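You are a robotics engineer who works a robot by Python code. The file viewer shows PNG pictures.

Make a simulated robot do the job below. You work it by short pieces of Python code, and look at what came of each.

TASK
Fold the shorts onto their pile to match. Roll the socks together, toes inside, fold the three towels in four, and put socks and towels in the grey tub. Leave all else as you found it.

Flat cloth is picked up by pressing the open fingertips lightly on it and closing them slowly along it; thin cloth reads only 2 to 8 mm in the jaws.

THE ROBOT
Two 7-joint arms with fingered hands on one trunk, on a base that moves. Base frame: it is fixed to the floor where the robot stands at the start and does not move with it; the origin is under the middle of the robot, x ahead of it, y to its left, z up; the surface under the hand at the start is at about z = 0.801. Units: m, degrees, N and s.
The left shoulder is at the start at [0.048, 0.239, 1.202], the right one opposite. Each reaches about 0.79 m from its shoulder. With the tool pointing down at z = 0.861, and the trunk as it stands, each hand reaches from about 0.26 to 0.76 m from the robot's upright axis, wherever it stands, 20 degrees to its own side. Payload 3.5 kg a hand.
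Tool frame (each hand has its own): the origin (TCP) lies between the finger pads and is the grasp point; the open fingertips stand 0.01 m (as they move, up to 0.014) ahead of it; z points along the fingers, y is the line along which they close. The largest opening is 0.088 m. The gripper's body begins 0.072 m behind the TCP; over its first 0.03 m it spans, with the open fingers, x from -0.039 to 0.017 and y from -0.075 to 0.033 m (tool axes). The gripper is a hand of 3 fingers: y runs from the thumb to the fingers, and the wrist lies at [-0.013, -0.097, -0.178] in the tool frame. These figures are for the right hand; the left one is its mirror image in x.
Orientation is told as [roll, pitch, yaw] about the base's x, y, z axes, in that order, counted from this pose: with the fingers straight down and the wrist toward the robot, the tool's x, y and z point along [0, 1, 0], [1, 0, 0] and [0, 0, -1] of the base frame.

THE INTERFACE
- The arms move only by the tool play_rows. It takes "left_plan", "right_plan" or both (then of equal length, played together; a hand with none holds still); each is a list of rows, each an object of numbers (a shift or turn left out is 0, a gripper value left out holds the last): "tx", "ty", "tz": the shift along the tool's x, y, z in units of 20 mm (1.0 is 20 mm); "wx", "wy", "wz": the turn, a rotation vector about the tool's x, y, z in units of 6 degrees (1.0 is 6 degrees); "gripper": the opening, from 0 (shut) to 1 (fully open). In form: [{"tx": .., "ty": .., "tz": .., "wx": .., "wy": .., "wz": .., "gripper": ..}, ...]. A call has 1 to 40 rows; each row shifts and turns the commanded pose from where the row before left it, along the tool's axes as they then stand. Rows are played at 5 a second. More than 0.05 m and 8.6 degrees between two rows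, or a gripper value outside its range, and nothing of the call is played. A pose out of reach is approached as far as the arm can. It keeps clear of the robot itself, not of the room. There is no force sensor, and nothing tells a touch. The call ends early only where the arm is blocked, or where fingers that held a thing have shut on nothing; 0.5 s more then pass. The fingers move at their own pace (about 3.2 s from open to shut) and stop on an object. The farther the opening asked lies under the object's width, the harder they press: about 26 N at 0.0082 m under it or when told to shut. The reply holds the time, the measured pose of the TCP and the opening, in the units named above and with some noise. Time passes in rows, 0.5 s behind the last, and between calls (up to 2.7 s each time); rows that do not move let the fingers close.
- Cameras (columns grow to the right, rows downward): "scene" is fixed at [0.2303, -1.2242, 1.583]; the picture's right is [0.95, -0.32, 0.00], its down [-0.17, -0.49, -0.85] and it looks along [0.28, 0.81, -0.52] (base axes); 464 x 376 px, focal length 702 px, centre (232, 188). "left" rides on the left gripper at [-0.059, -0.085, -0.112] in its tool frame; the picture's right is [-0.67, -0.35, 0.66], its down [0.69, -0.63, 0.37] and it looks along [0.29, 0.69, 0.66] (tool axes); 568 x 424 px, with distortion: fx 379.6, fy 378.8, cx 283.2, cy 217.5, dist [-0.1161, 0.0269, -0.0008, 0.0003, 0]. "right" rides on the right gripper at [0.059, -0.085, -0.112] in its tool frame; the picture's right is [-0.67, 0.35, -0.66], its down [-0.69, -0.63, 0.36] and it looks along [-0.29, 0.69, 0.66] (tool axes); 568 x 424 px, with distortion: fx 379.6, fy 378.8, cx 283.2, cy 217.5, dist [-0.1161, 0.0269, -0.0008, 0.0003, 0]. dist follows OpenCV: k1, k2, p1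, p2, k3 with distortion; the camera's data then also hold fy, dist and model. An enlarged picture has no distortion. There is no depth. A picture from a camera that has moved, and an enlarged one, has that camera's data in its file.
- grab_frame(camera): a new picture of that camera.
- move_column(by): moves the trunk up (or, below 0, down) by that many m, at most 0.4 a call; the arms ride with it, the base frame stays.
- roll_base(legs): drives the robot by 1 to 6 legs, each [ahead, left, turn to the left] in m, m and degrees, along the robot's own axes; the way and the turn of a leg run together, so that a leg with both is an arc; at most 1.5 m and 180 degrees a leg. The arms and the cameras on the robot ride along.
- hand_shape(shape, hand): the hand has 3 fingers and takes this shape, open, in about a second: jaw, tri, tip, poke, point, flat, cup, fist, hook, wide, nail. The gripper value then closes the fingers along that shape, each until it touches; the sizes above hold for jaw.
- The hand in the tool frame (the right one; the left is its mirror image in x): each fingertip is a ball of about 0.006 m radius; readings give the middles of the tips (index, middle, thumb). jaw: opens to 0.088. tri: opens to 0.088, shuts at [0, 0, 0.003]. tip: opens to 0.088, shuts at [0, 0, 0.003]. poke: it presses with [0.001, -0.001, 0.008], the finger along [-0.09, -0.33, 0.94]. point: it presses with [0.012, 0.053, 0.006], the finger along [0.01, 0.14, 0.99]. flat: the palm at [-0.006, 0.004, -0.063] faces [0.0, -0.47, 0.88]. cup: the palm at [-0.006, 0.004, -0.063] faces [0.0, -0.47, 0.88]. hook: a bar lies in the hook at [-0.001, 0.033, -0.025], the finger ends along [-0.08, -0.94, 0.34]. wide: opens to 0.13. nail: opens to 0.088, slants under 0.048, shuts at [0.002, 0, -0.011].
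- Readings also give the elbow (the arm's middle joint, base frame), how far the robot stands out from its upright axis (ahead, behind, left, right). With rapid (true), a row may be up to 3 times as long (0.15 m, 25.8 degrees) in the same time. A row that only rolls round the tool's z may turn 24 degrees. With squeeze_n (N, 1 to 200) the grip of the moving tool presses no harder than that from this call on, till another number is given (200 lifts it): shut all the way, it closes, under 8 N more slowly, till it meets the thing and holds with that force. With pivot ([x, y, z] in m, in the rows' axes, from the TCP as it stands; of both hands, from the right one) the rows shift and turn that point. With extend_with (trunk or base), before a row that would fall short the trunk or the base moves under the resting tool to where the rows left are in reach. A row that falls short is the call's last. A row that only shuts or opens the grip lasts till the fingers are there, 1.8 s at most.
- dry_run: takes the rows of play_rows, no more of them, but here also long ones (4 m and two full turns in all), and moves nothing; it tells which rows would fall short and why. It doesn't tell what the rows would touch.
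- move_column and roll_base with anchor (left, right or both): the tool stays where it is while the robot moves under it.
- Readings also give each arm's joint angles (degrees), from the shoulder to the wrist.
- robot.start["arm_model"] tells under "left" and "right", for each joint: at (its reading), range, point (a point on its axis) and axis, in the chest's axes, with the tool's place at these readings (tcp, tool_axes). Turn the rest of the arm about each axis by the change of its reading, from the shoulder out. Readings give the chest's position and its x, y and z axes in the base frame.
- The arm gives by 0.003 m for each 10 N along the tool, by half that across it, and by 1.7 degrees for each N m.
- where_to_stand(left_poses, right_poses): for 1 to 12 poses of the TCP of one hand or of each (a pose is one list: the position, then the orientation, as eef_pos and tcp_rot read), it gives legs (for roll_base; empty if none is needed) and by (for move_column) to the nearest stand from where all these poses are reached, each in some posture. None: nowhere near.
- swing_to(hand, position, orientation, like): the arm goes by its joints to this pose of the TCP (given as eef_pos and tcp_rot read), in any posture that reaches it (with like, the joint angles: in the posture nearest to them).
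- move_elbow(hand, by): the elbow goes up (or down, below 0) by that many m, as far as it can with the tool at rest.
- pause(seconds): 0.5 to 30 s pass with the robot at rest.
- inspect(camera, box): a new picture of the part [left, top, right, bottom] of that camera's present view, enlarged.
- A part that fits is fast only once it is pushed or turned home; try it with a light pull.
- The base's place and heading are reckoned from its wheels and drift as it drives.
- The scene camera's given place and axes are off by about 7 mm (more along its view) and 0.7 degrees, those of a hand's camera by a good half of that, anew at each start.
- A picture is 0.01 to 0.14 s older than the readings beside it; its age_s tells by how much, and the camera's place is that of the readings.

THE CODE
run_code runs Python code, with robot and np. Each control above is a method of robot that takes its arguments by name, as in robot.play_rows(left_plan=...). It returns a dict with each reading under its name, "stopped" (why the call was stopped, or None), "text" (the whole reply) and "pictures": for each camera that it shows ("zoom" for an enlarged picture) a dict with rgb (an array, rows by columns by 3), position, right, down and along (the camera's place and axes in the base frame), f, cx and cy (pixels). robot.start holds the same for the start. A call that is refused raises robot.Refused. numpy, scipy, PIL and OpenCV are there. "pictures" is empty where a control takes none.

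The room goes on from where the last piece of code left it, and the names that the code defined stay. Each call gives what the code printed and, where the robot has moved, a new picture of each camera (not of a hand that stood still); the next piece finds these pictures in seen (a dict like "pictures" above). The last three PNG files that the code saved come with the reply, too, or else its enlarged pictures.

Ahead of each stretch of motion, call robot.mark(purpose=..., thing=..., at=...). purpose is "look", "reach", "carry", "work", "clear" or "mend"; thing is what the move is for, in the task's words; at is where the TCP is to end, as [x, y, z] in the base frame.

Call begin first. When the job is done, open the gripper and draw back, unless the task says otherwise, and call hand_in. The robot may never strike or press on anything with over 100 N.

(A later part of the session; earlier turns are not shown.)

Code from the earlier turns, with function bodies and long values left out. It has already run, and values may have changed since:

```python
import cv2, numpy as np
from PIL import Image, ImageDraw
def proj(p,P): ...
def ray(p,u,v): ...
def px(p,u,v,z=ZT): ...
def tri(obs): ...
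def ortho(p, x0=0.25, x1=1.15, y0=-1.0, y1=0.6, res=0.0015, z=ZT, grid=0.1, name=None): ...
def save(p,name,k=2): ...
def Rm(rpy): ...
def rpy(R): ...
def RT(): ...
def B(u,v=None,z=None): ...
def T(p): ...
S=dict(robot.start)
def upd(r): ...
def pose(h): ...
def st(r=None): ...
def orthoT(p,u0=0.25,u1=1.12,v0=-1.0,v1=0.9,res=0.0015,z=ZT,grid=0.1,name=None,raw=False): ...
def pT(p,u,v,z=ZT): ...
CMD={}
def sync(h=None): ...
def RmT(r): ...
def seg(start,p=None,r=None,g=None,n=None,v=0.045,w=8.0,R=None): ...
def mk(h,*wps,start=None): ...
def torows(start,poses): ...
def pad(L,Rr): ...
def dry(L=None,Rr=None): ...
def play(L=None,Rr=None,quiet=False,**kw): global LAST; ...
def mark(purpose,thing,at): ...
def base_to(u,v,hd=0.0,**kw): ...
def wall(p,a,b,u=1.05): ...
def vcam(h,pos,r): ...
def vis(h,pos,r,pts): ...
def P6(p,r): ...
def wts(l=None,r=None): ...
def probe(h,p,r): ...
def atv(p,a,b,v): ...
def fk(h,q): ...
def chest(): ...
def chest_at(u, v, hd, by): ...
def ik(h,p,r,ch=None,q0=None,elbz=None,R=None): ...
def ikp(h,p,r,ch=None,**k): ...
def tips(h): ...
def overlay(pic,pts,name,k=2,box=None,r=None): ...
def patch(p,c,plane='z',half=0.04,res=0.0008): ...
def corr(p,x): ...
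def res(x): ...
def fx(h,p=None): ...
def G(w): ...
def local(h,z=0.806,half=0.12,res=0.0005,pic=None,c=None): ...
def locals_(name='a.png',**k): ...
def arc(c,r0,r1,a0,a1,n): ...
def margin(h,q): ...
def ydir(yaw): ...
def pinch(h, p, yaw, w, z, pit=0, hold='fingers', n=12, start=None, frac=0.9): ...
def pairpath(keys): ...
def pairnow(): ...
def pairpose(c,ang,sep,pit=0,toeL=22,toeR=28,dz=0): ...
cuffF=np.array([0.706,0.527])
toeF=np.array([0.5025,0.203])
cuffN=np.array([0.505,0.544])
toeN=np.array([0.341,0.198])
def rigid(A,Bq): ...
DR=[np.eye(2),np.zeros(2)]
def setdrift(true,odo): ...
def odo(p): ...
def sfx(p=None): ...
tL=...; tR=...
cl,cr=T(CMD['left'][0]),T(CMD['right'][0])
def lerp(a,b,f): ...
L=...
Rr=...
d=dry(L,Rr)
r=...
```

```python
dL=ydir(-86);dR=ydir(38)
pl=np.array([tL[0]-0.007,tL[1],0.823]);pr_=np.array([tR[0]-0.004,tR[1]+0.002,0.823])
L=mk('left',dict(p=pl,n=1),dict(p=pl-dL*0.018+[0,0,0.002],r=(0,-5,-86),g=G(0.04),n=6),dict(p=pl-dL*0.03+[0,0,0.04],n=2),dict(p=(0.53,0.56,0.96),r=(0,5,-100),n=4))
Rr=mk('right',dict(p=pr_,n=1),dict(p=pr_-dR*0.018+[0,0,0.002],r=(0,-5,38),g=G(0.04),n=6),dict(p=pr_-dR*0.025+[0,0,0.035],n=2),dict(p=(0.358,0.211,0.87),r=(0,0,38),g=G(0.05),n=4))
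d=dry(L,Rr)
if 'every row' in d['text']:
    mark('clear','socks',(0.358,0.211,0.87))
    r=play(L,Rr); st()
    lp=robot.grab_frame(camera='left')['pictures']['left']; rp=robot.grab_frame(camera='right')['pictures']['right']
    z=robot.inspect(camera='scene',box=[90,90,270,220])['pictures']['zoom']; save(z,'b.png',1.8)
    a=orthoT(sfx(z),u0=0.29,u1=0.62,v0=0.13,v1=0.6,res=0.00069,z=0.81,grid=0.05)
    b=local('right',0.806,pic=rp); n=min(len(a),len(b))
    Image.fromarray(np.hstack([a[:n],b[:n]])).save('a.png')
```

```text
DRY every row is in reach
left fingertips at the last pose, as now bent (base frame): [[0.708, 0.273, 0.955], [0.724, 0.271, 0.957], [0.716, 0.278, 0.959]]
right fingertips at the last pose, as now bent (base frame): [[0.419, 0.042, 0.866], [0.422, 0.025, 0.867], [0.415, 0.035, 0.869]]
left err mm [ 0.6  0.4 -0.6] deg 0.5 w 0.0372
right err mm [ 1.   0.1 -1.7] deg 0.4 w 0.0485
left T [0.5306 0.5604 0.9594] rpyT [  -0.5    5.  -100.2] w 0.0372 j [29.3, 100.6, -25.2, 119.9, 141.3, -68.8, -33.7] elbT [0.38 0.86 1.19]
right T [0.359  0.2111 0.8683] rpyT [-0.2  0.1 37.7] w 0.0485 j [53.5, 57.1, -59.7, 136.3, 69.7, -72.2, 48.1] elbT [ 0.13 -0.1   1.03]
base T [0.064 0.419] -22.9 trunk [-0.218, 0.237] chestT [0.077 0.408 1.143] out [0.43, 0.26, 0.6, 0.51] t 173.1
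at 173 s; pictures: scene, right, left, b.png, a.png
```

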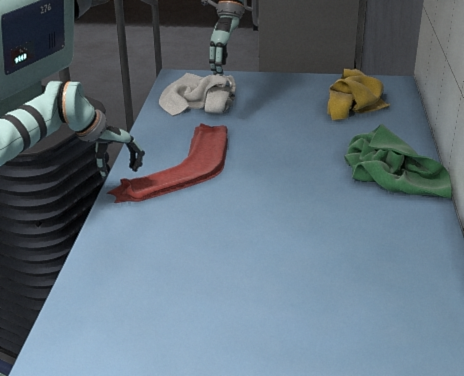

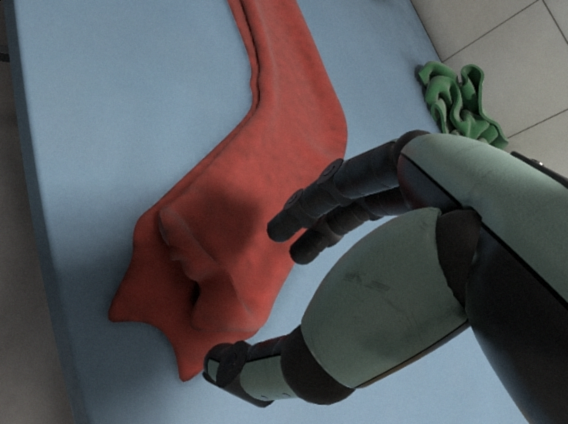

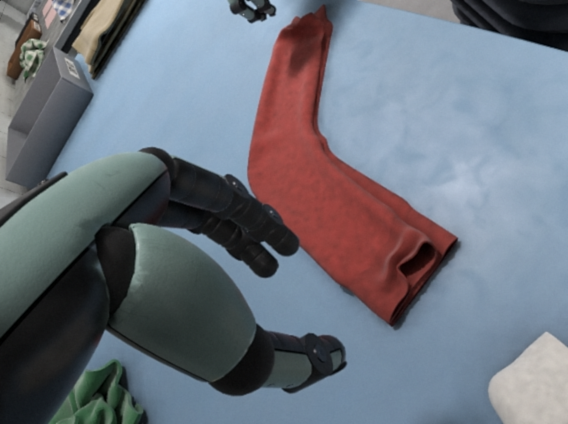

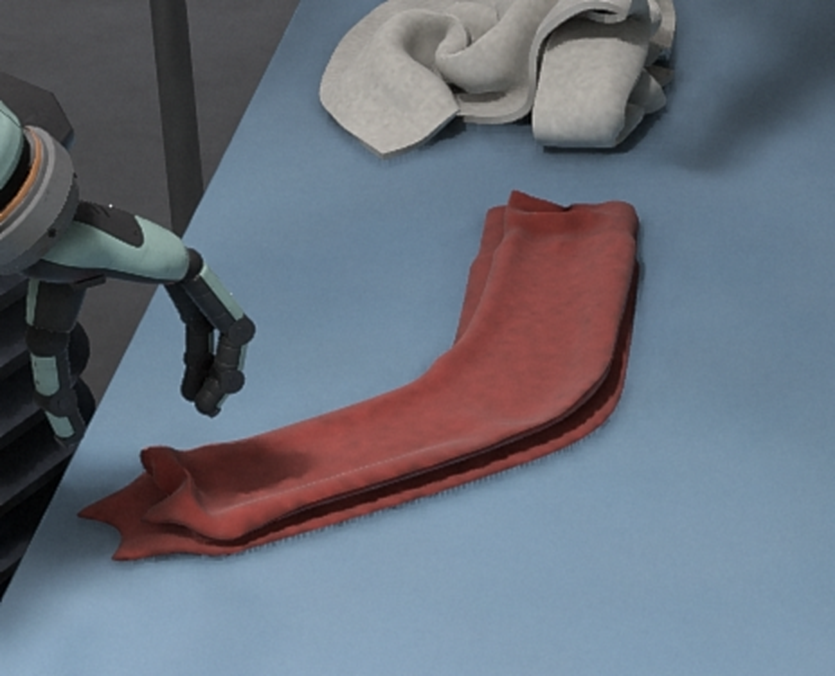

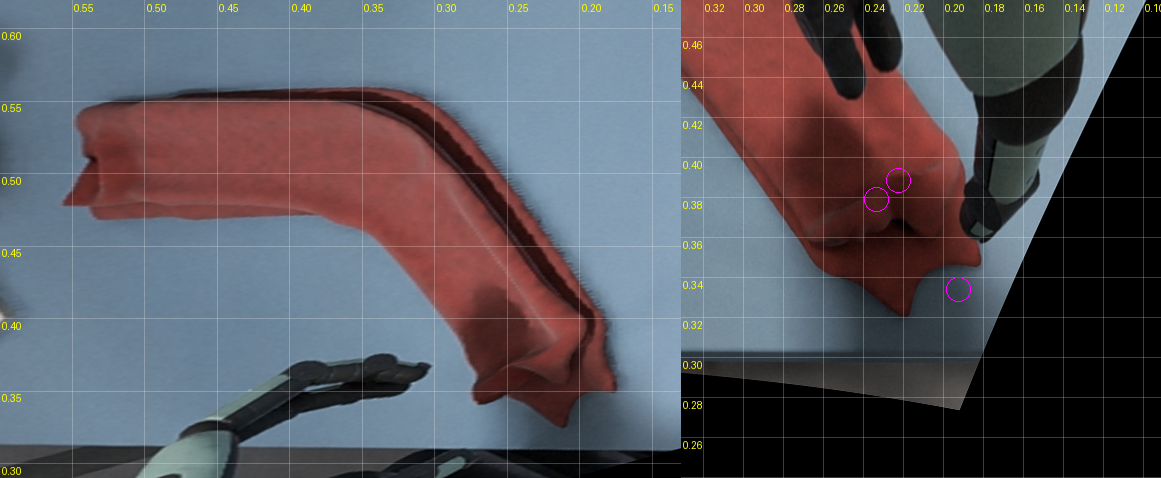

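```python
O=np.array([0.334,0.202,0]);YF=37
def fp(s,z,O_=None,yaw=None):
    return (O if O_ is None else np.array([O_[0],O_[1],0]))+ydir(YF if yaw is None else yaw)*s+[0,0,z]
Rr=mk('right',dict(p=fp(0.028,0.83),r=(0,-5,YF),g=G(0.053),n=3),dict(p=fp(0.028,0.8125),n=3),dict(p=fp(0.05,0.8125),g=G(0.004),n=10),dict(n=2),
      dict(p=fp(0.055,0.826),r=(0,20,YF),n=4),dict(p=fp(0.072,0.836),r=(0,62,YF),n=6))
d=dry(None,Rr)
if 'every row' in d['text']:
    mark('work','socks',fp(0.072,0.836))
    r=play(None,Rr); st()
    z=robot.inspect(camera='scene',box=[95,130,215,220])['pictures']['zoom']; save(z,'b.png',1.6)
    z=robot.inspect(camera='left',box=[220,0,380,130])['pictures']['zoom']; save(z,'c.png',1.2)
```

```text
DRY every row is in reach
right fingertips at the last pose, as now bent (base frame): [[0.47, 0.059, 0.807], [0.474, 0.046, 0.806], [0.444, 0.049, 0.861]]
right err mm [ 1.3  1.  -1.1] deg 0.3 w 0.0042
left T [0.5307 0.5607 0.959 ] rpyT [  -0.5    4.9 -100.1] w 0.0372 j [29.2, 100.7, -25.2, 120.0, 141.2, -68.6, -33.7] elbT [0.38 0.86 1.19]
right T [0.3928 0.2463 0.8349] rpyT [-0.2 62.3 36.7] w 0.0042 j [88.6, 15.7, -88.4, 78.8, 132.2, -119.1, 62.0] elbT [0.32 0.08 1.09]
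base T [0.064 0.419] -22.9 trunk [-0.218, 0.237] chestT [0.077 0.409 1.143] out [0.5, 0.26, 0.6, 0.3] t 179.2
at 179 s; pictures: scene, right, b.png, c.png
```

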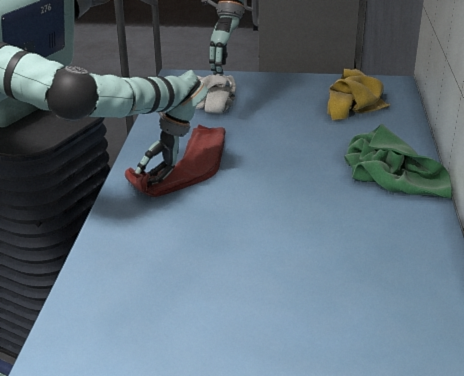

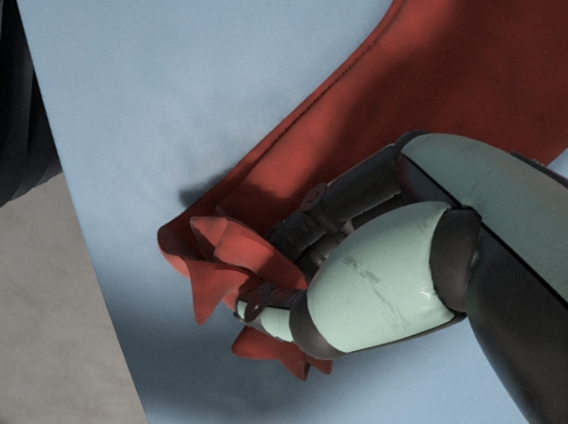

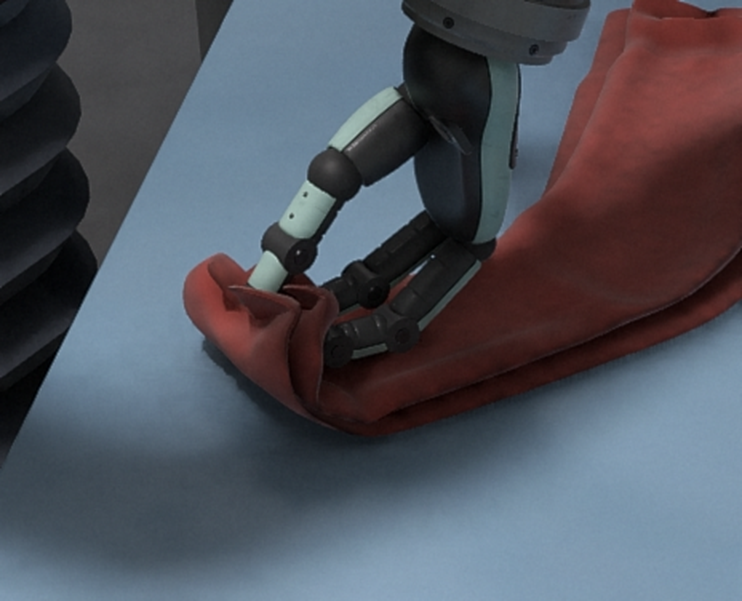

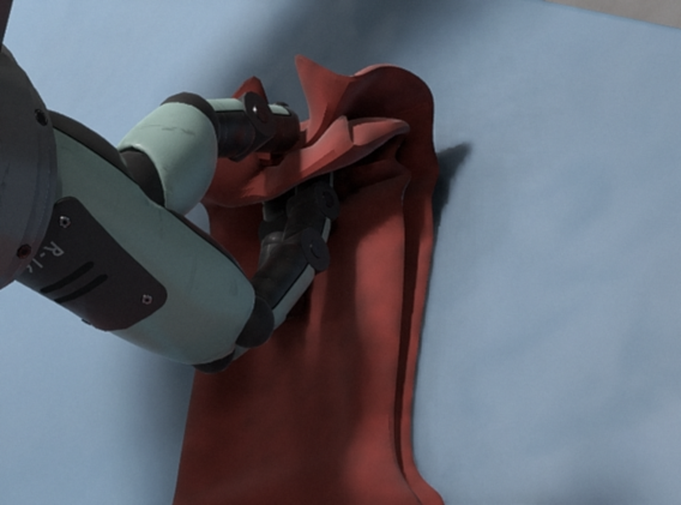

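```python
Rr=mk('right',dict(p=fp(0.10,0.838),r=(0,68,YF),n=3),dict(p=fp(0.118,0.833),r=(0,70,YF),n=3))
d=dry(None,Rr)
if 'every row' in d['text']:
    r=play(None,Rr); st()
    z=robot.inspect(camera='scene',box=[110,125,230,215])['pictures']['zoom']; save(z,'b.png',1.6)
    z=robot.inspect(camera='left',box=[220,0,380,130])['pictures']['zoom']; save(z,'c.png',1.2)
```

```text
DRY every row is in reach
right fingertips at the last pose, as now bent (base frame): [[0.504, 0.066, 0.823], [0.507, 0.052, 0.823], [0.501, 0.061, 0.837]]
right err mm [ 1.8  0.6 -0.9] deg 0.2 w 0.0006
left T [0.5304 0.5608 0.959 ] rpyT [  -0.5    4.9 -100.1] w 0.0372 j [29.3, 100.6, -25.2, 120.0, 141.2, -68.6, -33.6] elbT [0.38 0.86 1.19]
right T [0.43   0.2736 0.8321] rpyT [ 0.2 70.  37. ] w 0.0006 j [91.0, -0.9, -91.2, 49.0, 141.7, -129.2, 55.0] elbT [0.34 0.17 1.08]
base T [0.064 0.419] -22.9 trunk [-0.218, 0.237] chestT [0.077 0.409 1.143] out [0.53, 0.26, 0.6, 0.31] t 181.2
at 181 s; pictures: scene, right, b.png, c.png
```

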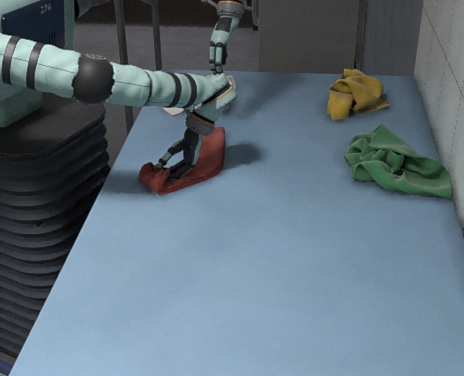

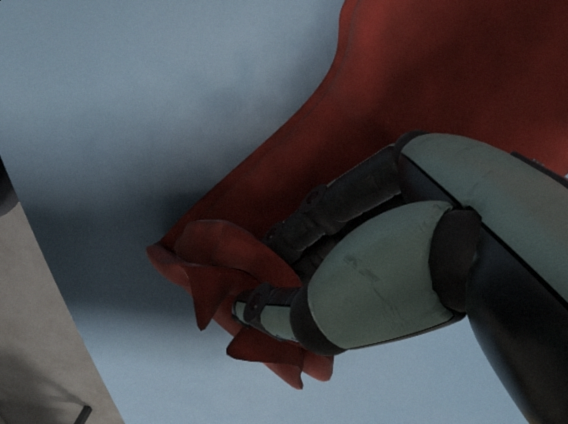

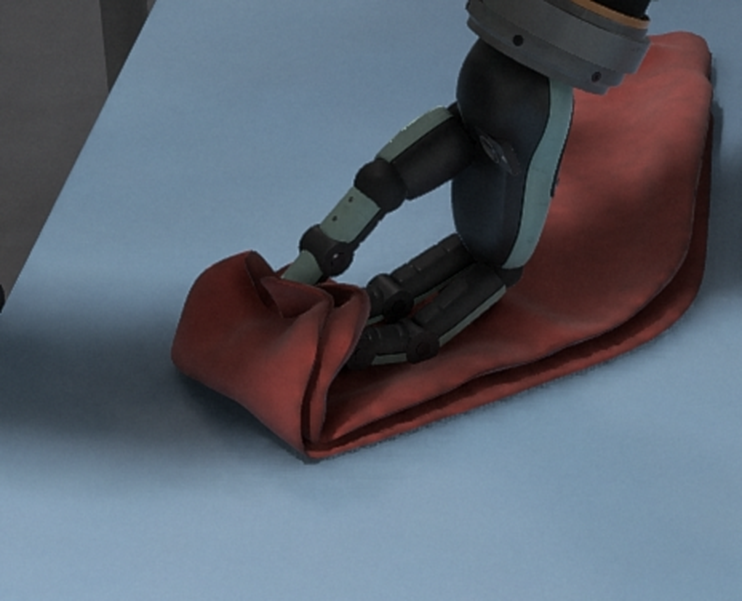

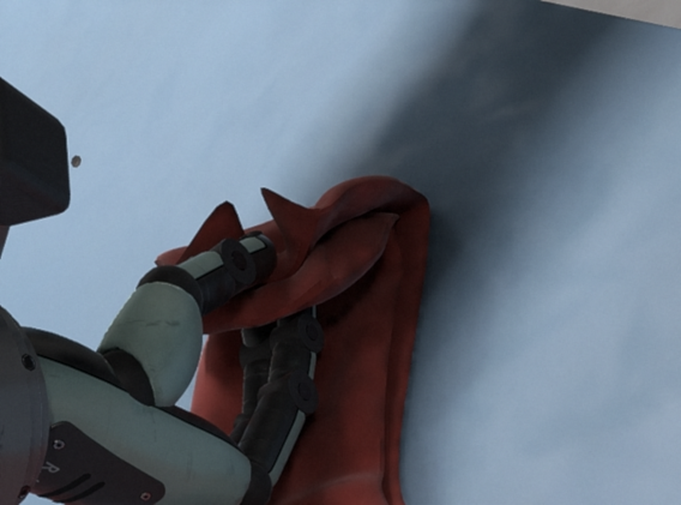

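```python
def bytip(tip,pos,pit,yaw,w,n=1):
    R=Rm((0,pit,yaw));s=-1 if tip=='thumb' else 1
    return dict(p=np.array(pos)-R@np.array([0,s*(w/2+0.006),0.003]),r=(0,pit,yaw),g=G(w),n=n)
print(T(tips('right')[2]), (T(tips('right')[2])-O)@ydir(YF))
Rr=mk('right',bytip('thumb',fp(0.116,0.84),52,YF,0.012,3),bytip('thumb',fp(0.118,0.838),35,YF,0.022,3),bytip('thumb',fp(0.12,0.83),12,YF,0.04,4),bytip('thumb',fp(0.13,0.82),0,YF,0.045,3),
      bytip('thumb',fp(0.13,0.855),0,YF,0.05,2),dict(p=fp(0.11,0.875),r=(0,-5,YF),g=G(0.063),n=3))
d=dry(None,Rr)
def look3(sb=(110,125,230,215),lb=(200,0,400,160)):
    z=robot.inspect(camera='scene',box=list(sb))['pictures']['zoom']; save(z,'b.png',1.5)
    z2=robot.inspect(camera='left',box=list(lb))['pictures']['zoom']; save(z2,'c.png',1.2)
    rp=robot.grab_frame(camera='right')['pictures']['right']
    c=T(pose('right')[0])
    Image.fromarray(np.hstack([local('right',0.815,pic=rp),np.array(Image.fromarray(orthoT(sfx(z),c[0]-.12,c[0]+.12,c[1]-.12,c[1]+.12,res=0.0005,z=0.815,grid=0.02))),orthoT(fx('left',z2),c[0]-.12,c[0]+.12,c[1]-.12,c[1]+.12,res=0.0005,z=0.815,grid=0.02)])).save('a.png')
if 'every row' in d['text']:
    r=play(None,Rr); st(); look3()
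```

```text
[0.42466726 0.27118931 0.83843067] 0.11404925836432564
DRY every row is in reach
right fingertips at the last pose, as now bent (base frame): [[0.505, 0.066, 0.87], [0.506, 0.052, 0.871], [0.49, 0.059, 0.87]]
right err mm [ 1.4  0.3 -1.6] deg 0.3 w 0.0635
left T [0.5304 0.5602 0.9592] rpyT [  -0.5    5.  -100.1] w 0.0372 j [29.3, 100.5, -25.3, 119.9, 141.1, -68.7, -33.6] elbT [0.38 0.86 1.19]
right T [0.4233 0.2685 0.8734] rpyT [ 0.1 -4.8 36.8] w 0.0635 j [59.9, 43.3, -62.7, 125.1, 64.5, -71.7, 52.0] elbT [ 0.2  -0.06  1.01]
base T [0.064 0.419] -22.9 trunk [-0.218, 0.237] chestT [0.077 0.408 1.143] out [0.43, 0.26, 0.6, 0.44] t 185.3
at 185 s; pictures: scene, right, b.png, c.png, a.png
```

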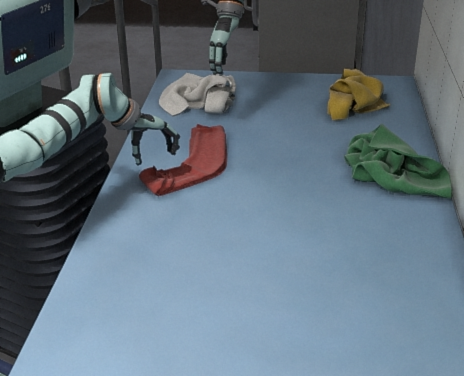

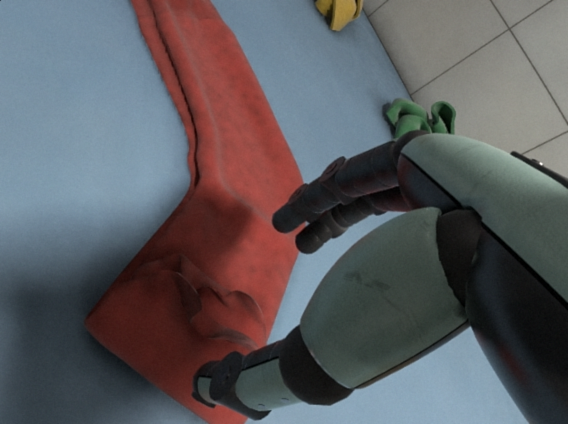

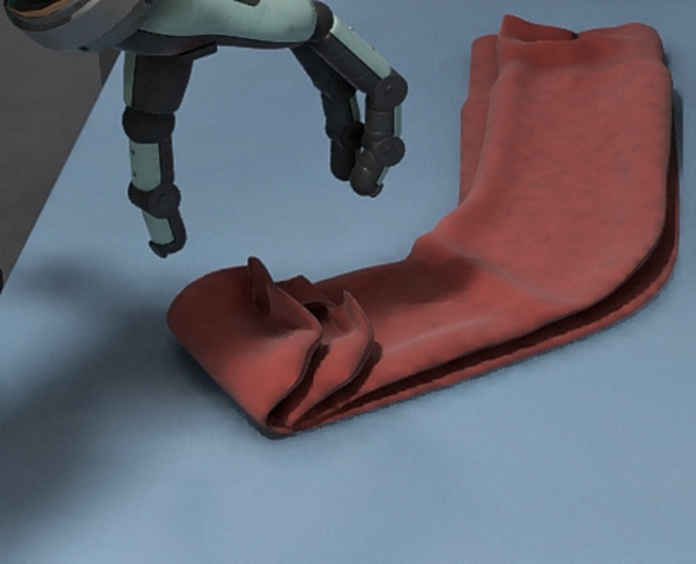

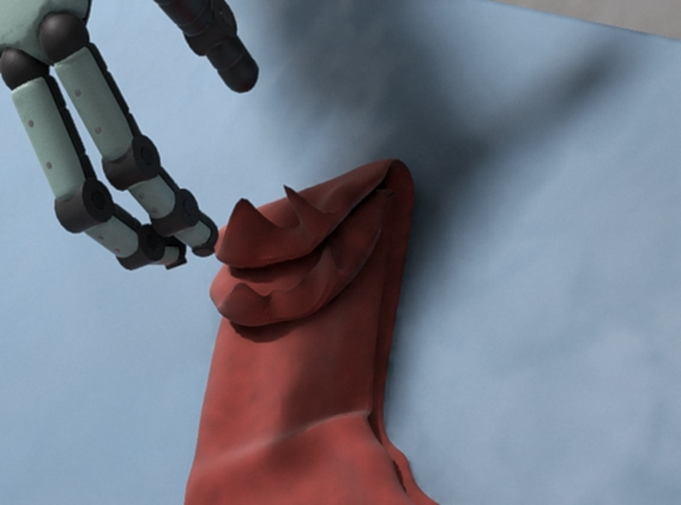

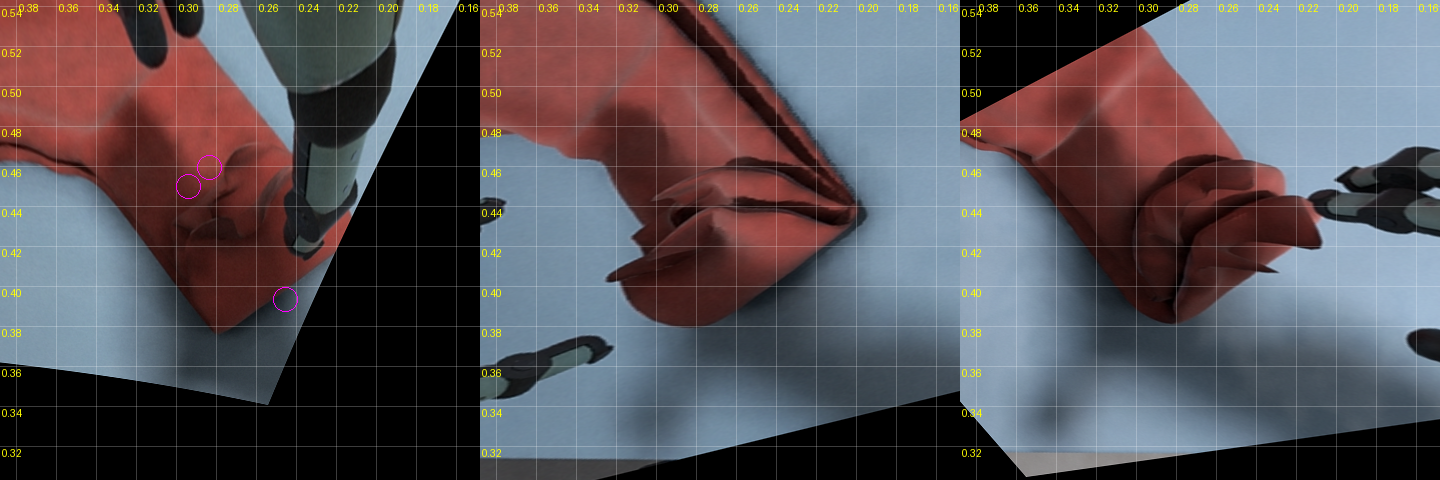

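```python
def grab_roll(O_,yaw,s_rear,s_front,wend=0.005,zf=0.814,zt=0.8062,n=12):
    # thumb behind the roll on the table, fingers in front of it on the socks; the thumb does the travel
    w0=s_front-s_rear-0.012;out=[]
    def at(w,dz=0,n=1):
        pit=-np.degrees(np.arcsin(min(0.42,(zf-zt)/(w+0.012))))
        return bytip('fingers',fp(s_front-0.004*(1-w/w0),zf+dz,O_,yaw),pit,yaw,w,n)
    out=[at(w0,0.03,3),at(w0,0,4)]+[at(w0+(wend-w0)*k/n) for k in range(1,n+1)]+[dict(n=2)]
    return out
W=grab_roll(O,YF,0.068,0.148)
Rr=mk('right',*W)
R2=mk('right',dict(p=fp(0.125,0.828),r=(0,15,YF),n=5),dict(p=fp(0.095,0.838),r=(0,55,YF),n=6),dict(p=fp(0.11,0.836),r=(0,70,YF),n=3),start=Rr[-1])
d=dry(None,Rr+R2)
if 'every row' in d['text']:
    mark('work','socks',fp(0.11,0.836))
    r=play(None,Rr); st()
    z=robot.inspect(camera='scene',box=[110,125,230,215])['pictures']['zoom']; save(z,'a.png',1.5)
    if not r['stopped']:
        r=play(None,R2); st()
        z=robot.inspect(camera='scene',box=[110,125,230,215])['pictures']['zoom']; save(z,'b.png',1.5)
        z=robot.inspect(camera='left',box=[220,0,380,130])['pictures']['zoom']; save(z,'c.png',1.2)
```

```text
DRY every row is in reach
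right fingertips at the last pose, as now bent (base frame): [[0.505, 0.066, 0.798], [0.51, 0.052, 0.798], [0.482, 0.057, 0.869]]
right err mm [ 1.1 -0.3  1.4] deg 0.0 w 0.0074
left T [0.53   0.5603 0.9595] rpyT [  -0.5    5.  -100.1] w 0.0372 j [29.3, 100.6, -25.2, 120.0, 141.3, -68.7, -33.6] elbT [0.38 0.86 1.19]
right T [0.4432 0.2832 0.8146] rpyT [  0.  -24.8  37. ] w 0.0074 j [39.6, 39.6, -59.9, 117.6, 34.0, -40.7, 36.0] elbT [ 0.13 -0.04  0.94]
base T [0.065 0.419] -22.9 trunk [-0.218, 0.237] chestT [0.076 0.408 1.142] out [0.43, 0.26, 0.6, 0.46] t 189.9
right err mm [ 1.6  0.9 -1.8] deg 0.3 w 0.0047
left T [0.5308 0.5608 0.959 ] rpyT [  -0.5    5.  -100.1] w 0.0372 j [29.3, 100.8, -25.1, 120.1, 141.3, -68.6, -33.7] elbT [0.38 0.86 1.19]
right T [0.4235 0.2691 0.8342] rpyT [ 0.  70.2 36.8] w 0.0047 j [91.8, 1.4, -92.5, 53.5, 142.8, -127.8, 56.3] elbT [0.34 0.16 1.08]
base T [0.064 0.419] -22.9 trunk [-0.218, 0.237] chestT [0.078 0.409 1.142] out [0.53, 0.26, 0.6, 0.31] t 193.4
at 193 s; pictures: scene, right, a.png, b.png, c.png
```

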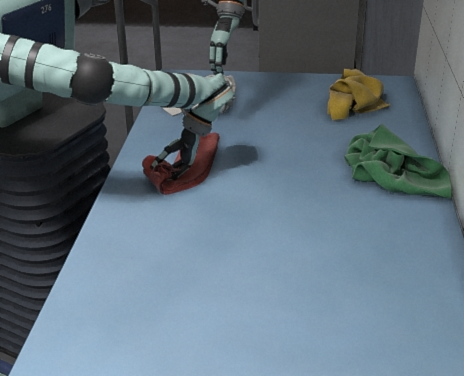

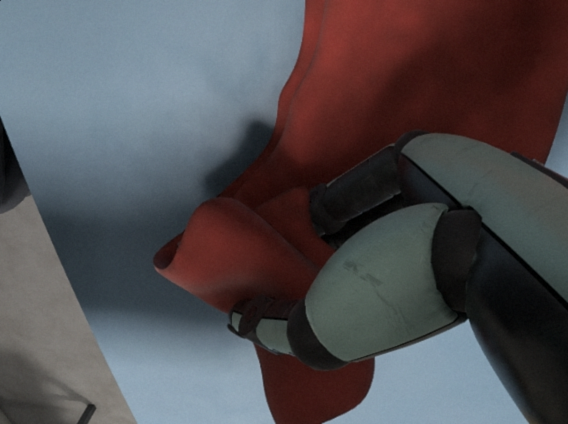

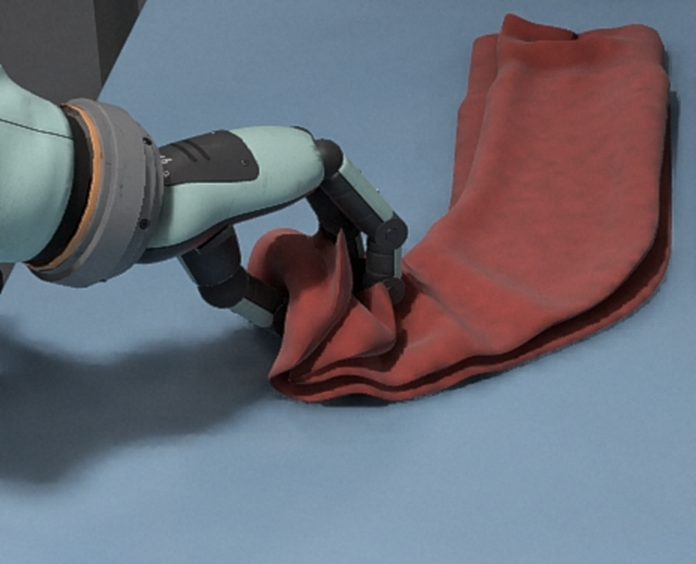

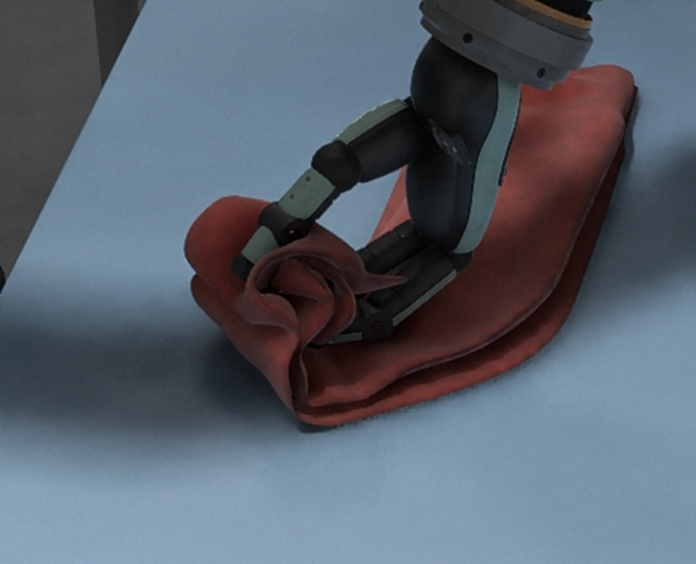

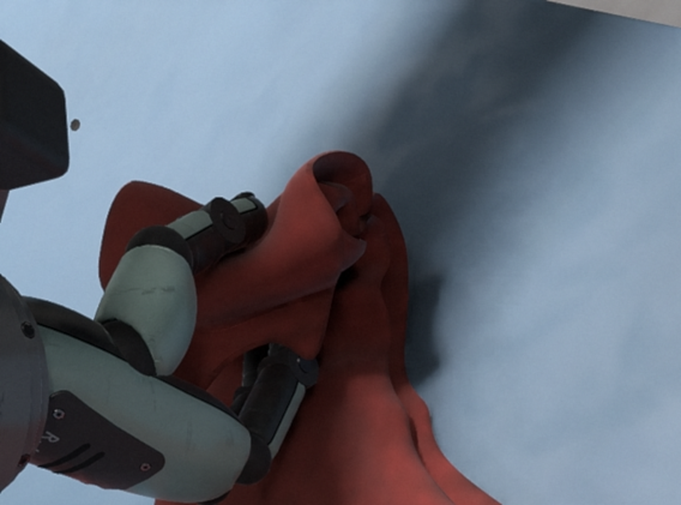

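```python
t=T(tips('right')[2]); s0=(t-O)@ydir(YF); print(t,s0,S['right_fingertips'])
Rr=mk('right',bytip('thumb',fp(s0+0.018,0.846),62,YF,0.008,2),bytip('thumb',fp(s0+0.03,0.846),48,YF,0.018,3),bytip('thumb',fp(s0+0.04,0.842),30,YF,0.032,3),bytip('thumb',fp(s0+0.05,0.832),10,YF,0.05,4),bytip('thumb',fp(s0+0.058,0.824),0,YF,0.055,2),
      bytip('thumb',fp(s0+0.06,0.865),0,YF,0.06,2),dict(p=fp(0.13,0.885),r=(0,-5,YF),g=G(0.063),n=3))
d=dry(None,Rr)
if 'every row' in d['text']:
    r=play(None,Rr); st(); look3()
```

```text
[0.41752206 0.26479547 0.8437668 ] 0.10449494624365228 [[0.0043, 0.0076, 0.0037], [-0.0094, 0.0069, 0.0037], [0.0001, -0.0115, 0.0037]]
DRY every row is in reach
right fingertips at the last pose, as now bent (base frame): [[0.525, 0.07, 0.88], [0.527, 0.056, 0.88], [0.506, 0.062, 0.879]]
right err mm [ 1.9  0.9 -1.6] deg 0.4 w 0.0612
left T [0.5307 0.5605 0.9589] rpyT [  -0.5    5.  -100.1] w 0.0372 j [29.3, 100.6, -25.2, 120.0, 141.3, -68.7, -33.6] elbT [0.38 0.86 1.19]
right T [0.4397 0.2811 0.8834] rpyT [ 0.  -4.8 36.6] w 0.0612 j [64.8, 41.0, -64.4, 122.3, 65.8, -71.6, 54.2] elbT [ 0.22 -0.05  1.03]
base T [0.064 0.419] -22.9 trunk [-0.218, 0.237] chestT [0.077 0.409 1.143] out [0.44, 0.26, 0.6, 0.42] t 197.8
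at 198 s; pictures: scene, right, b.png, c.png, a.png
```

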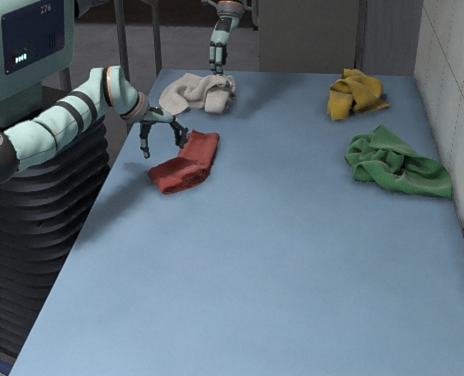

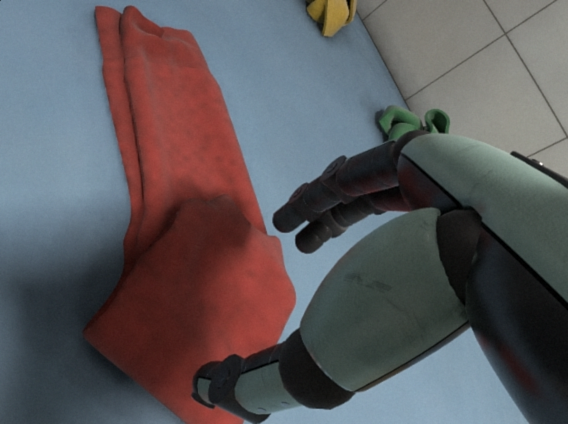

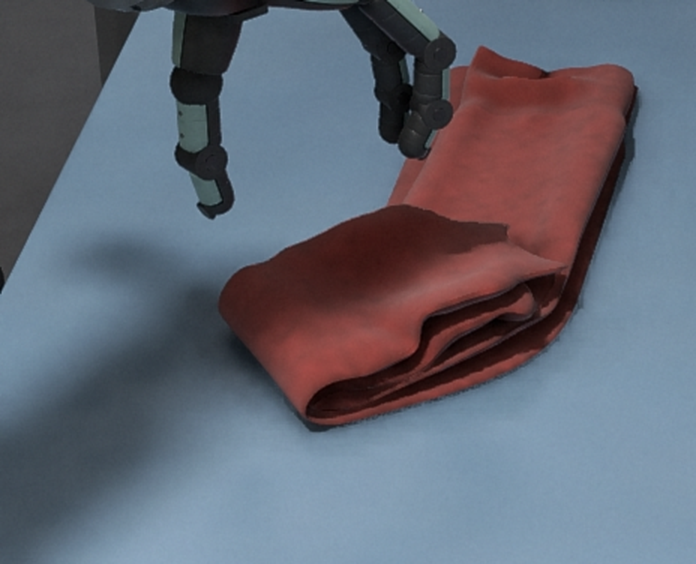

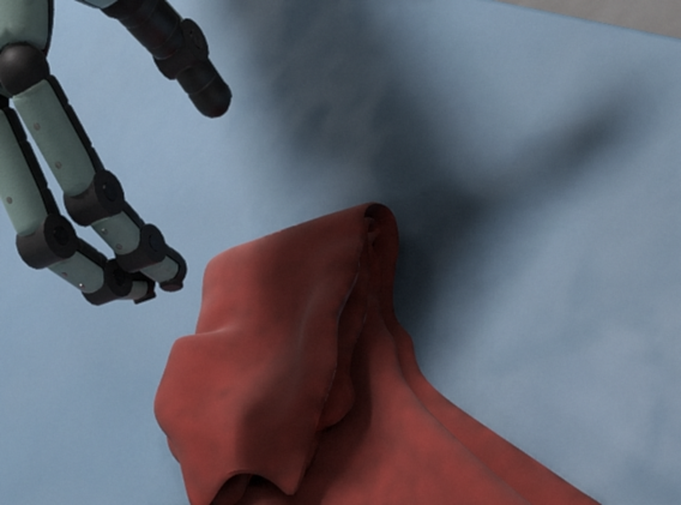

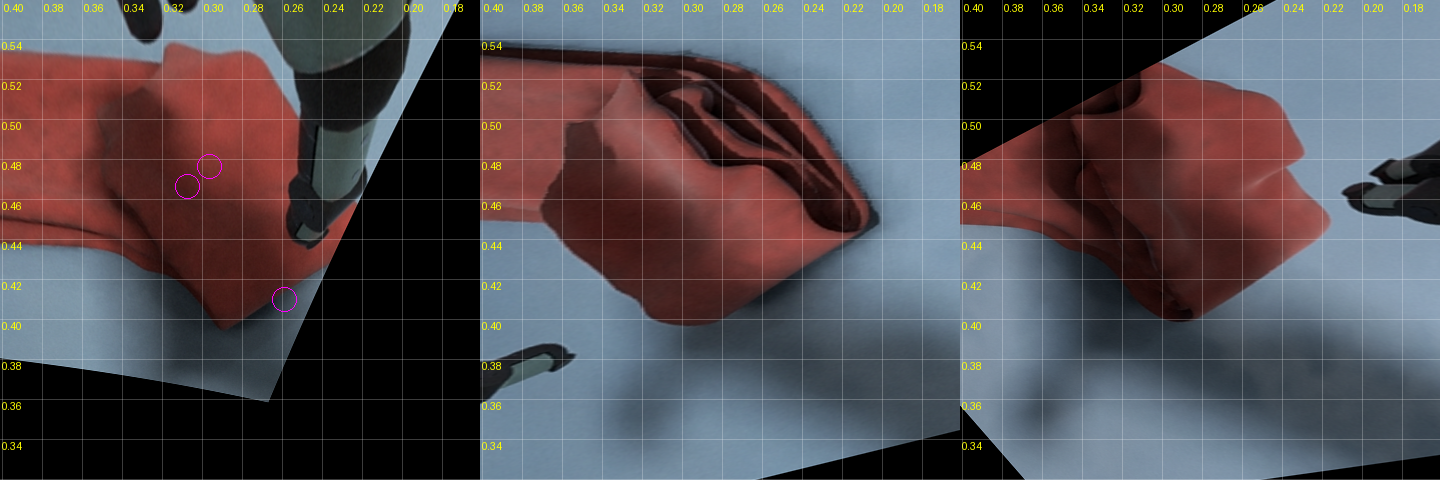

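```python
O2=np.array([0.4225,0.25]);Y2=40
Rr=mk('right',bytip('fingers',fp(0.133,0.86,O2,Y2),18,Y2,0.087,5),bytip('fingers',fp(0.133,0.8175,O2,Y2),18,Y2,0.087,4),bytip('fingers',fp(0.075,0.8175,O2,Y2),18,Y2,0.087,7))
d=dry(None,Rr)
if 'every row' in d['text']:
    mark('mend','socks',T(Rr[-1][0]))
    r=play(None,Rr); st(); look3()
```

```text
DRY every row is in reach
right fingertips at the last pose, as now bent (base frame): [[0.55, 0.064, 0.819], [0.555, 0.049, 0.819], [0.483, 0.041, 0.844]]
right err mm [ 1.1  0.1 -2. ] deg 0.3 w 0.0811
left T [0.5305 0.5604 0.9591] rpyT [  -0.5    5.  -100.1] w 0.0372 j [29.2, 100.7, -25.2, 120.0, 141.3, -68.6, -33.7] elbT [0.38 0.86 1.19]
right T [0.4457 0.2686 0.8336] rpyT [ 0.1 18.2 39.8] w 0.0811 j [75.8, 32.4, -74.3, 103.9, 87.9, -82.4, 48.4] elbT [ 0.27 -0.01  1.06]
base T [0.064 0.419] -22.9 trunk [-0.218, 0.237] chestT [0.077 0.409 1.143] out [0.46, 0.26, 0.6, 0.36] t 201.4
at 202 s; pictures: scene, right, b.png, c.png, a.png
```

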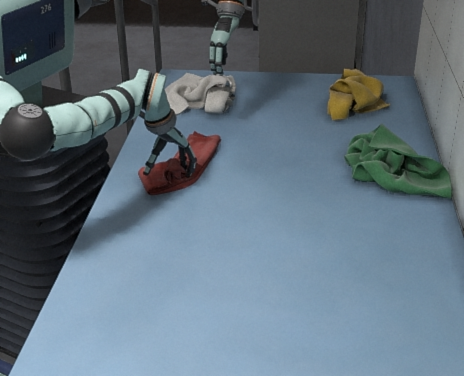

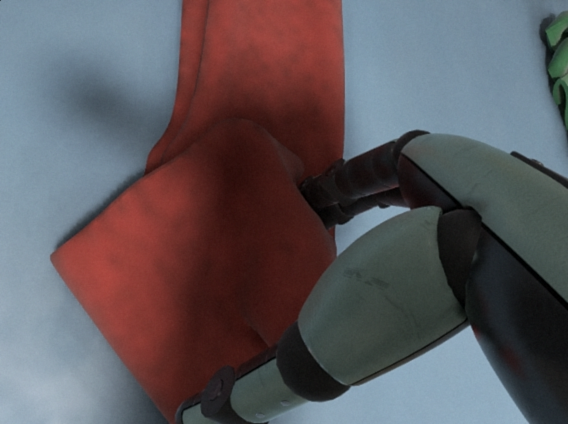

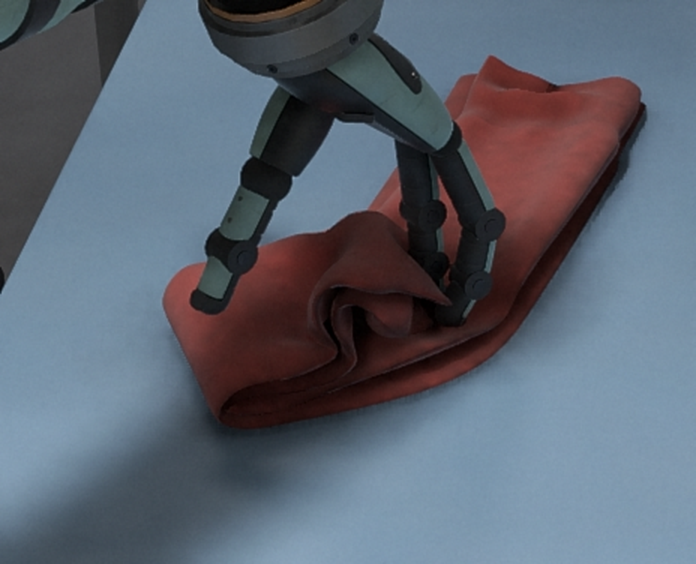

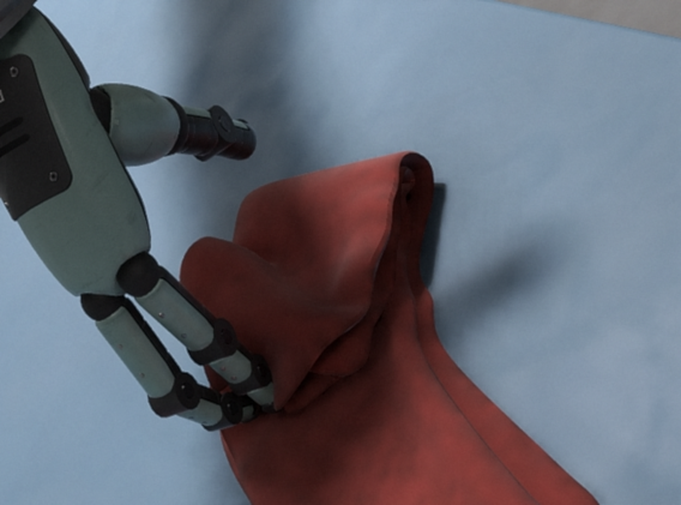

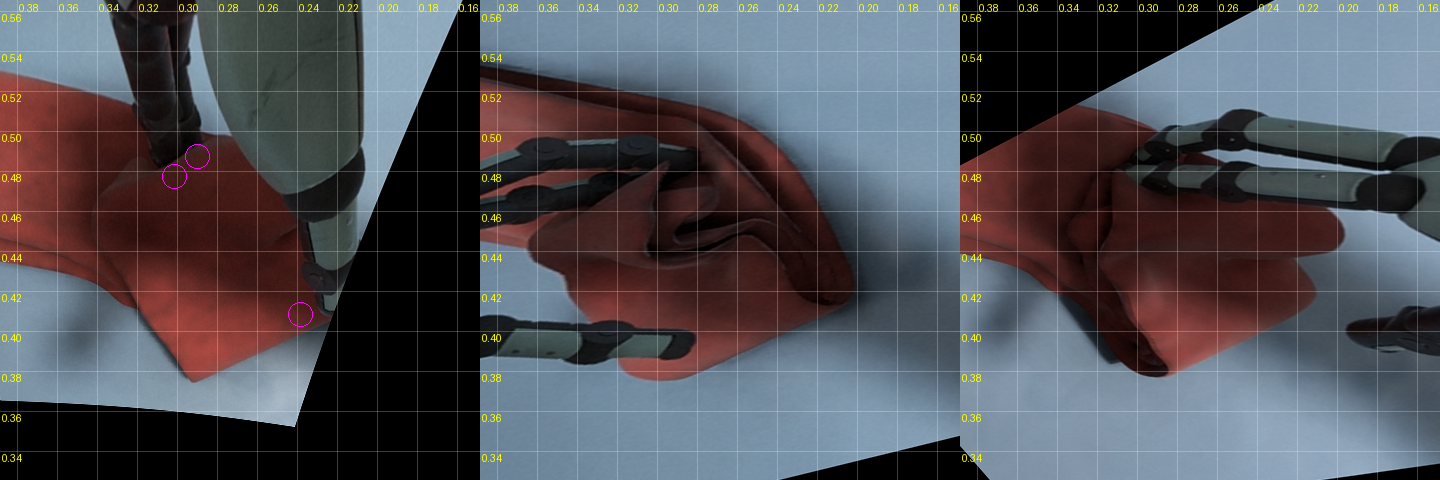

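```python
Y3=30; F=T(tips('right')[:2].mean(0)); O3=F[:2]-ydir(Y3)[:2]*0.1; print(F,O3)
def at_th(w,n=1,zt=0.811,zf=0.8175):
    pit=-np.degrees(np.arcsin(min(0.3,(zf-zt)/(w+0.012))))
    return bytip('thumb',fp(0.0,zt,O3,Y3),pit,Y3,w,n)
W=[bytip('thumb',fp(0.0,0.83,O3,Y3),7,Y3,0.087,3),at_th(0.087,3)]+[at_th(0.087+(0.008-0.087)*k/16) for k in range(1,17)]+[dict(n=2)]
Rr=mk('right',*W)
R2=mk('right',dict(p=fp(0.016,0.826,O3,Y3),r=(0,20,Y3),n=5),dict(p=fp(0.028,0.835,O3,Y3),r=(0,68,Y3),n=7),start=Rr[-1])
d=dry(None,Rr+R2)
if 'every row' in d['text']:
    mark('work','socks',T(R2[-1][0]))
    r=play(None,Rr); st()
    z=robot.inspect(camera='scene',box=[110,125,230,215])['pictures']['zoom']; save(z,'a.png',1.5)
    if not r['stopped']:
        r=play(None,R2); st()
        z=robot.inspect(camera='scene',box=[110,125,230,215])['pictures']['zoom']; save(z,'b.png',1.5)
        z=robot.inspect(camera='left',box=[220,0,380,130])['pictures']['zoom']; save(z,'c.png',1.2)
```

```text
[0.48257537 0.29568148 0.81578906] [0.39597283 0.24568148]
DRY every row is in reach
right fingertips at the last pose, as now bent (base frame): [[0.509, 0.059, 0.787], [0.509, 0.044, 0.787], [0.473, 0.051, 0.879]]
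right err mm [ 1.3  0.1 -1.6] deg 0.5 w 0.0135
left T [0.5305 0.5602 0.9591] rpyT [  -0.5    5.  -100.1] w 0.0372 j [29.3, 100.5, -25.2, 119.9, 141.2, -68.7, -33.6] elbT [0.38 0.86 1.19]
right T [0.4048 0.2501 0.8153] rpyT [ -0.3 -17.1  29.8] w 0.0135 j [43.8, 48.2, -66.6, 127.6, 29.5, -53.8, 58.0] elbT [ 0.12 -0.07  0.97]
base T [0.064 0.419] -22.9 trunk [-0.218, 0.237] chestT [0.077 0.408 1.143] out [0.43, 0.26, 0.6, 0.48] t 206.8
right err mm [ 2.1  0.8 -0.9] deg 0.2 w 0.008
left T [0.5304 0.5606 0.959 ] rpyT [  -0.5    5.  -100.1] w 0.0372 j [29.2, 100.6, -25.2, 120.0, 141.2, -68.6, -33.7] elbT [0.38 0.86 1.19]
right T [0.4223 0.2605 0.8341] rpyT [-0.  68.2 30. ] w 0.008 j [91.4, 5.7, -92.2, 57.1, 142.4, -123.6, 59.3] elbT [0.34 0.14 1.09]
base T [0.064 0.419] -22.9 trunk [-0.218, 0.237] chestT [0.077 0.409 1.143] out [0.54, 0.26, 0.6, 0.31] t 210.0
at 211 s; pictures: scene, right, a.png, b.png, c.png
```

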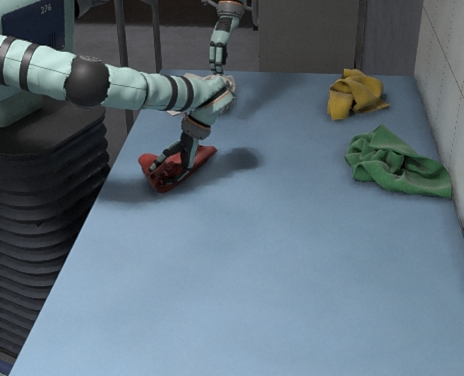

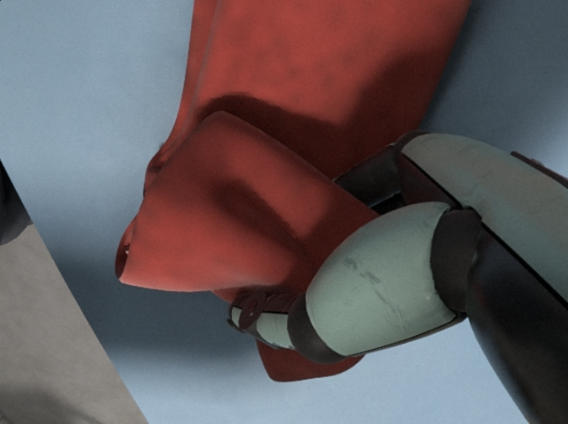

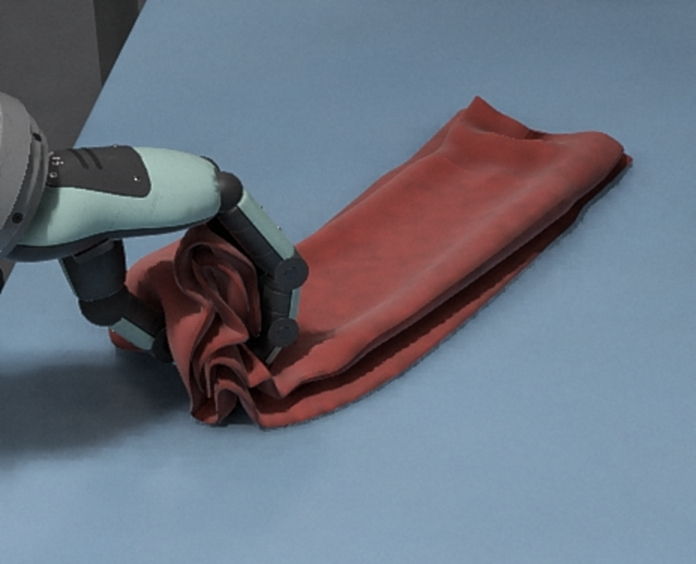

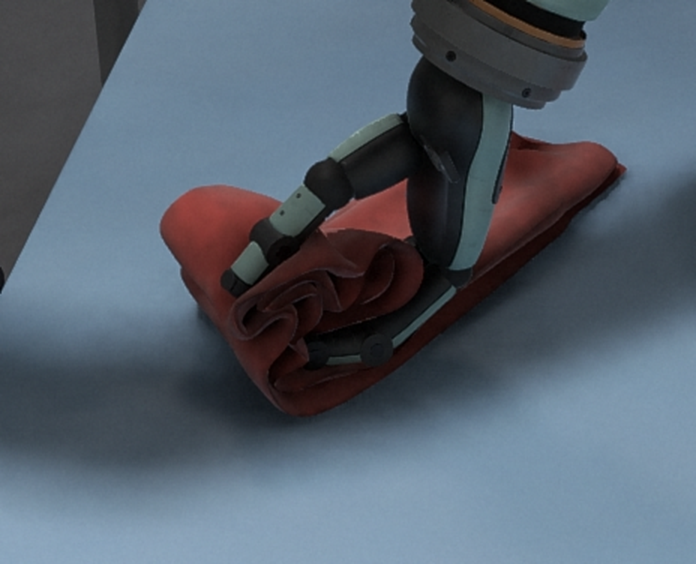

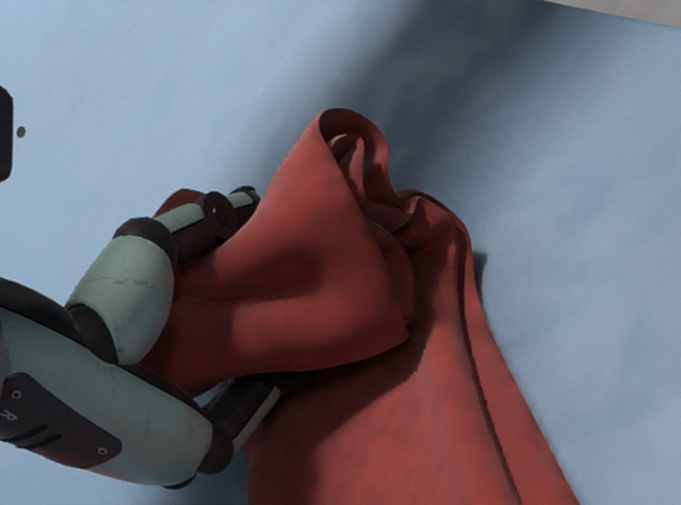

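```python
F=T(tips('right')[:2].mean(0)); side=ydir(Y3-90); print(F)
Rr=mk('right',bytip('fingers',F+[0,0,0.001],66,Y3,0.03,6),bytip('fingers',F+side*0.055+[0,0,0.002],64,Y3,0.035,6),bytip('fingers',F+side*0.085+[0,0,0.03],50,Y3-5,0.04,3),dict(p=(0.42,0.215,0.91),r=(0,0,-30),g=G(0.04),n=9))
d=dry(None,Rr)
if 'every row' in d['text']:
    mark('clear','socks',T(Rr[-1][0]))
    r=play(None,Rr); st(); look3()
    z=robot.inspect(camera='scene',box=[110,125,230,215])['pictures']['zoom']
    z2=robot.grab_frame(camera='left')['pictures']['left']
    Image.fromarray(np.hstack([orthoT(sfx(z),0.33,0.63,0.16,0.5,res=0.0006,z=0.815,grid=0.02),orthoT(fx('left',z2),0.33,0.63,0.16,0.5,res=0.0006,z=0.815,grid=0.02)])).save('a.png')
```

```text
[0.42490584 0.25869304 0.8227447 ]
DRY every row is in reach
right fingertips at the last pose, as now bent (base frame): [[0.484, 0.006, 0.904], [0.471, -0.002, 0.905], [0.468, 0.022, 0.905]]
right err mm [ 1.2  0.5 -1.3] deg 0.4 w 0.0393
left T [0.5306 0.5607 0.959 ] rpyT [  -0.5    4.9 -100.1] w 0.0372 j [29.3, 100.5, -25.3, 119.9, 141.1, -68.7, -33.6] elbT [0.38 0.86 1.19]
right T [0.4212 0.2155 0.9087] rpyT [ -0.3  -0.3 -29.9] w 0.0393 j [98.7, 40.2, -92.8, 128.4, 85.6, -109.5, 156.5] elbT [ 0.28 -0.01  1.18]
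base T [0.064 0.419] -22.9 trunk [-0.218, 0.237] chestT [0.077 0.409 1.143] out [0.46, 0.26, 0.6, 0.38] t 216.0
at 216 s; pictures: scene, right, b.png, c.png, a.png
```

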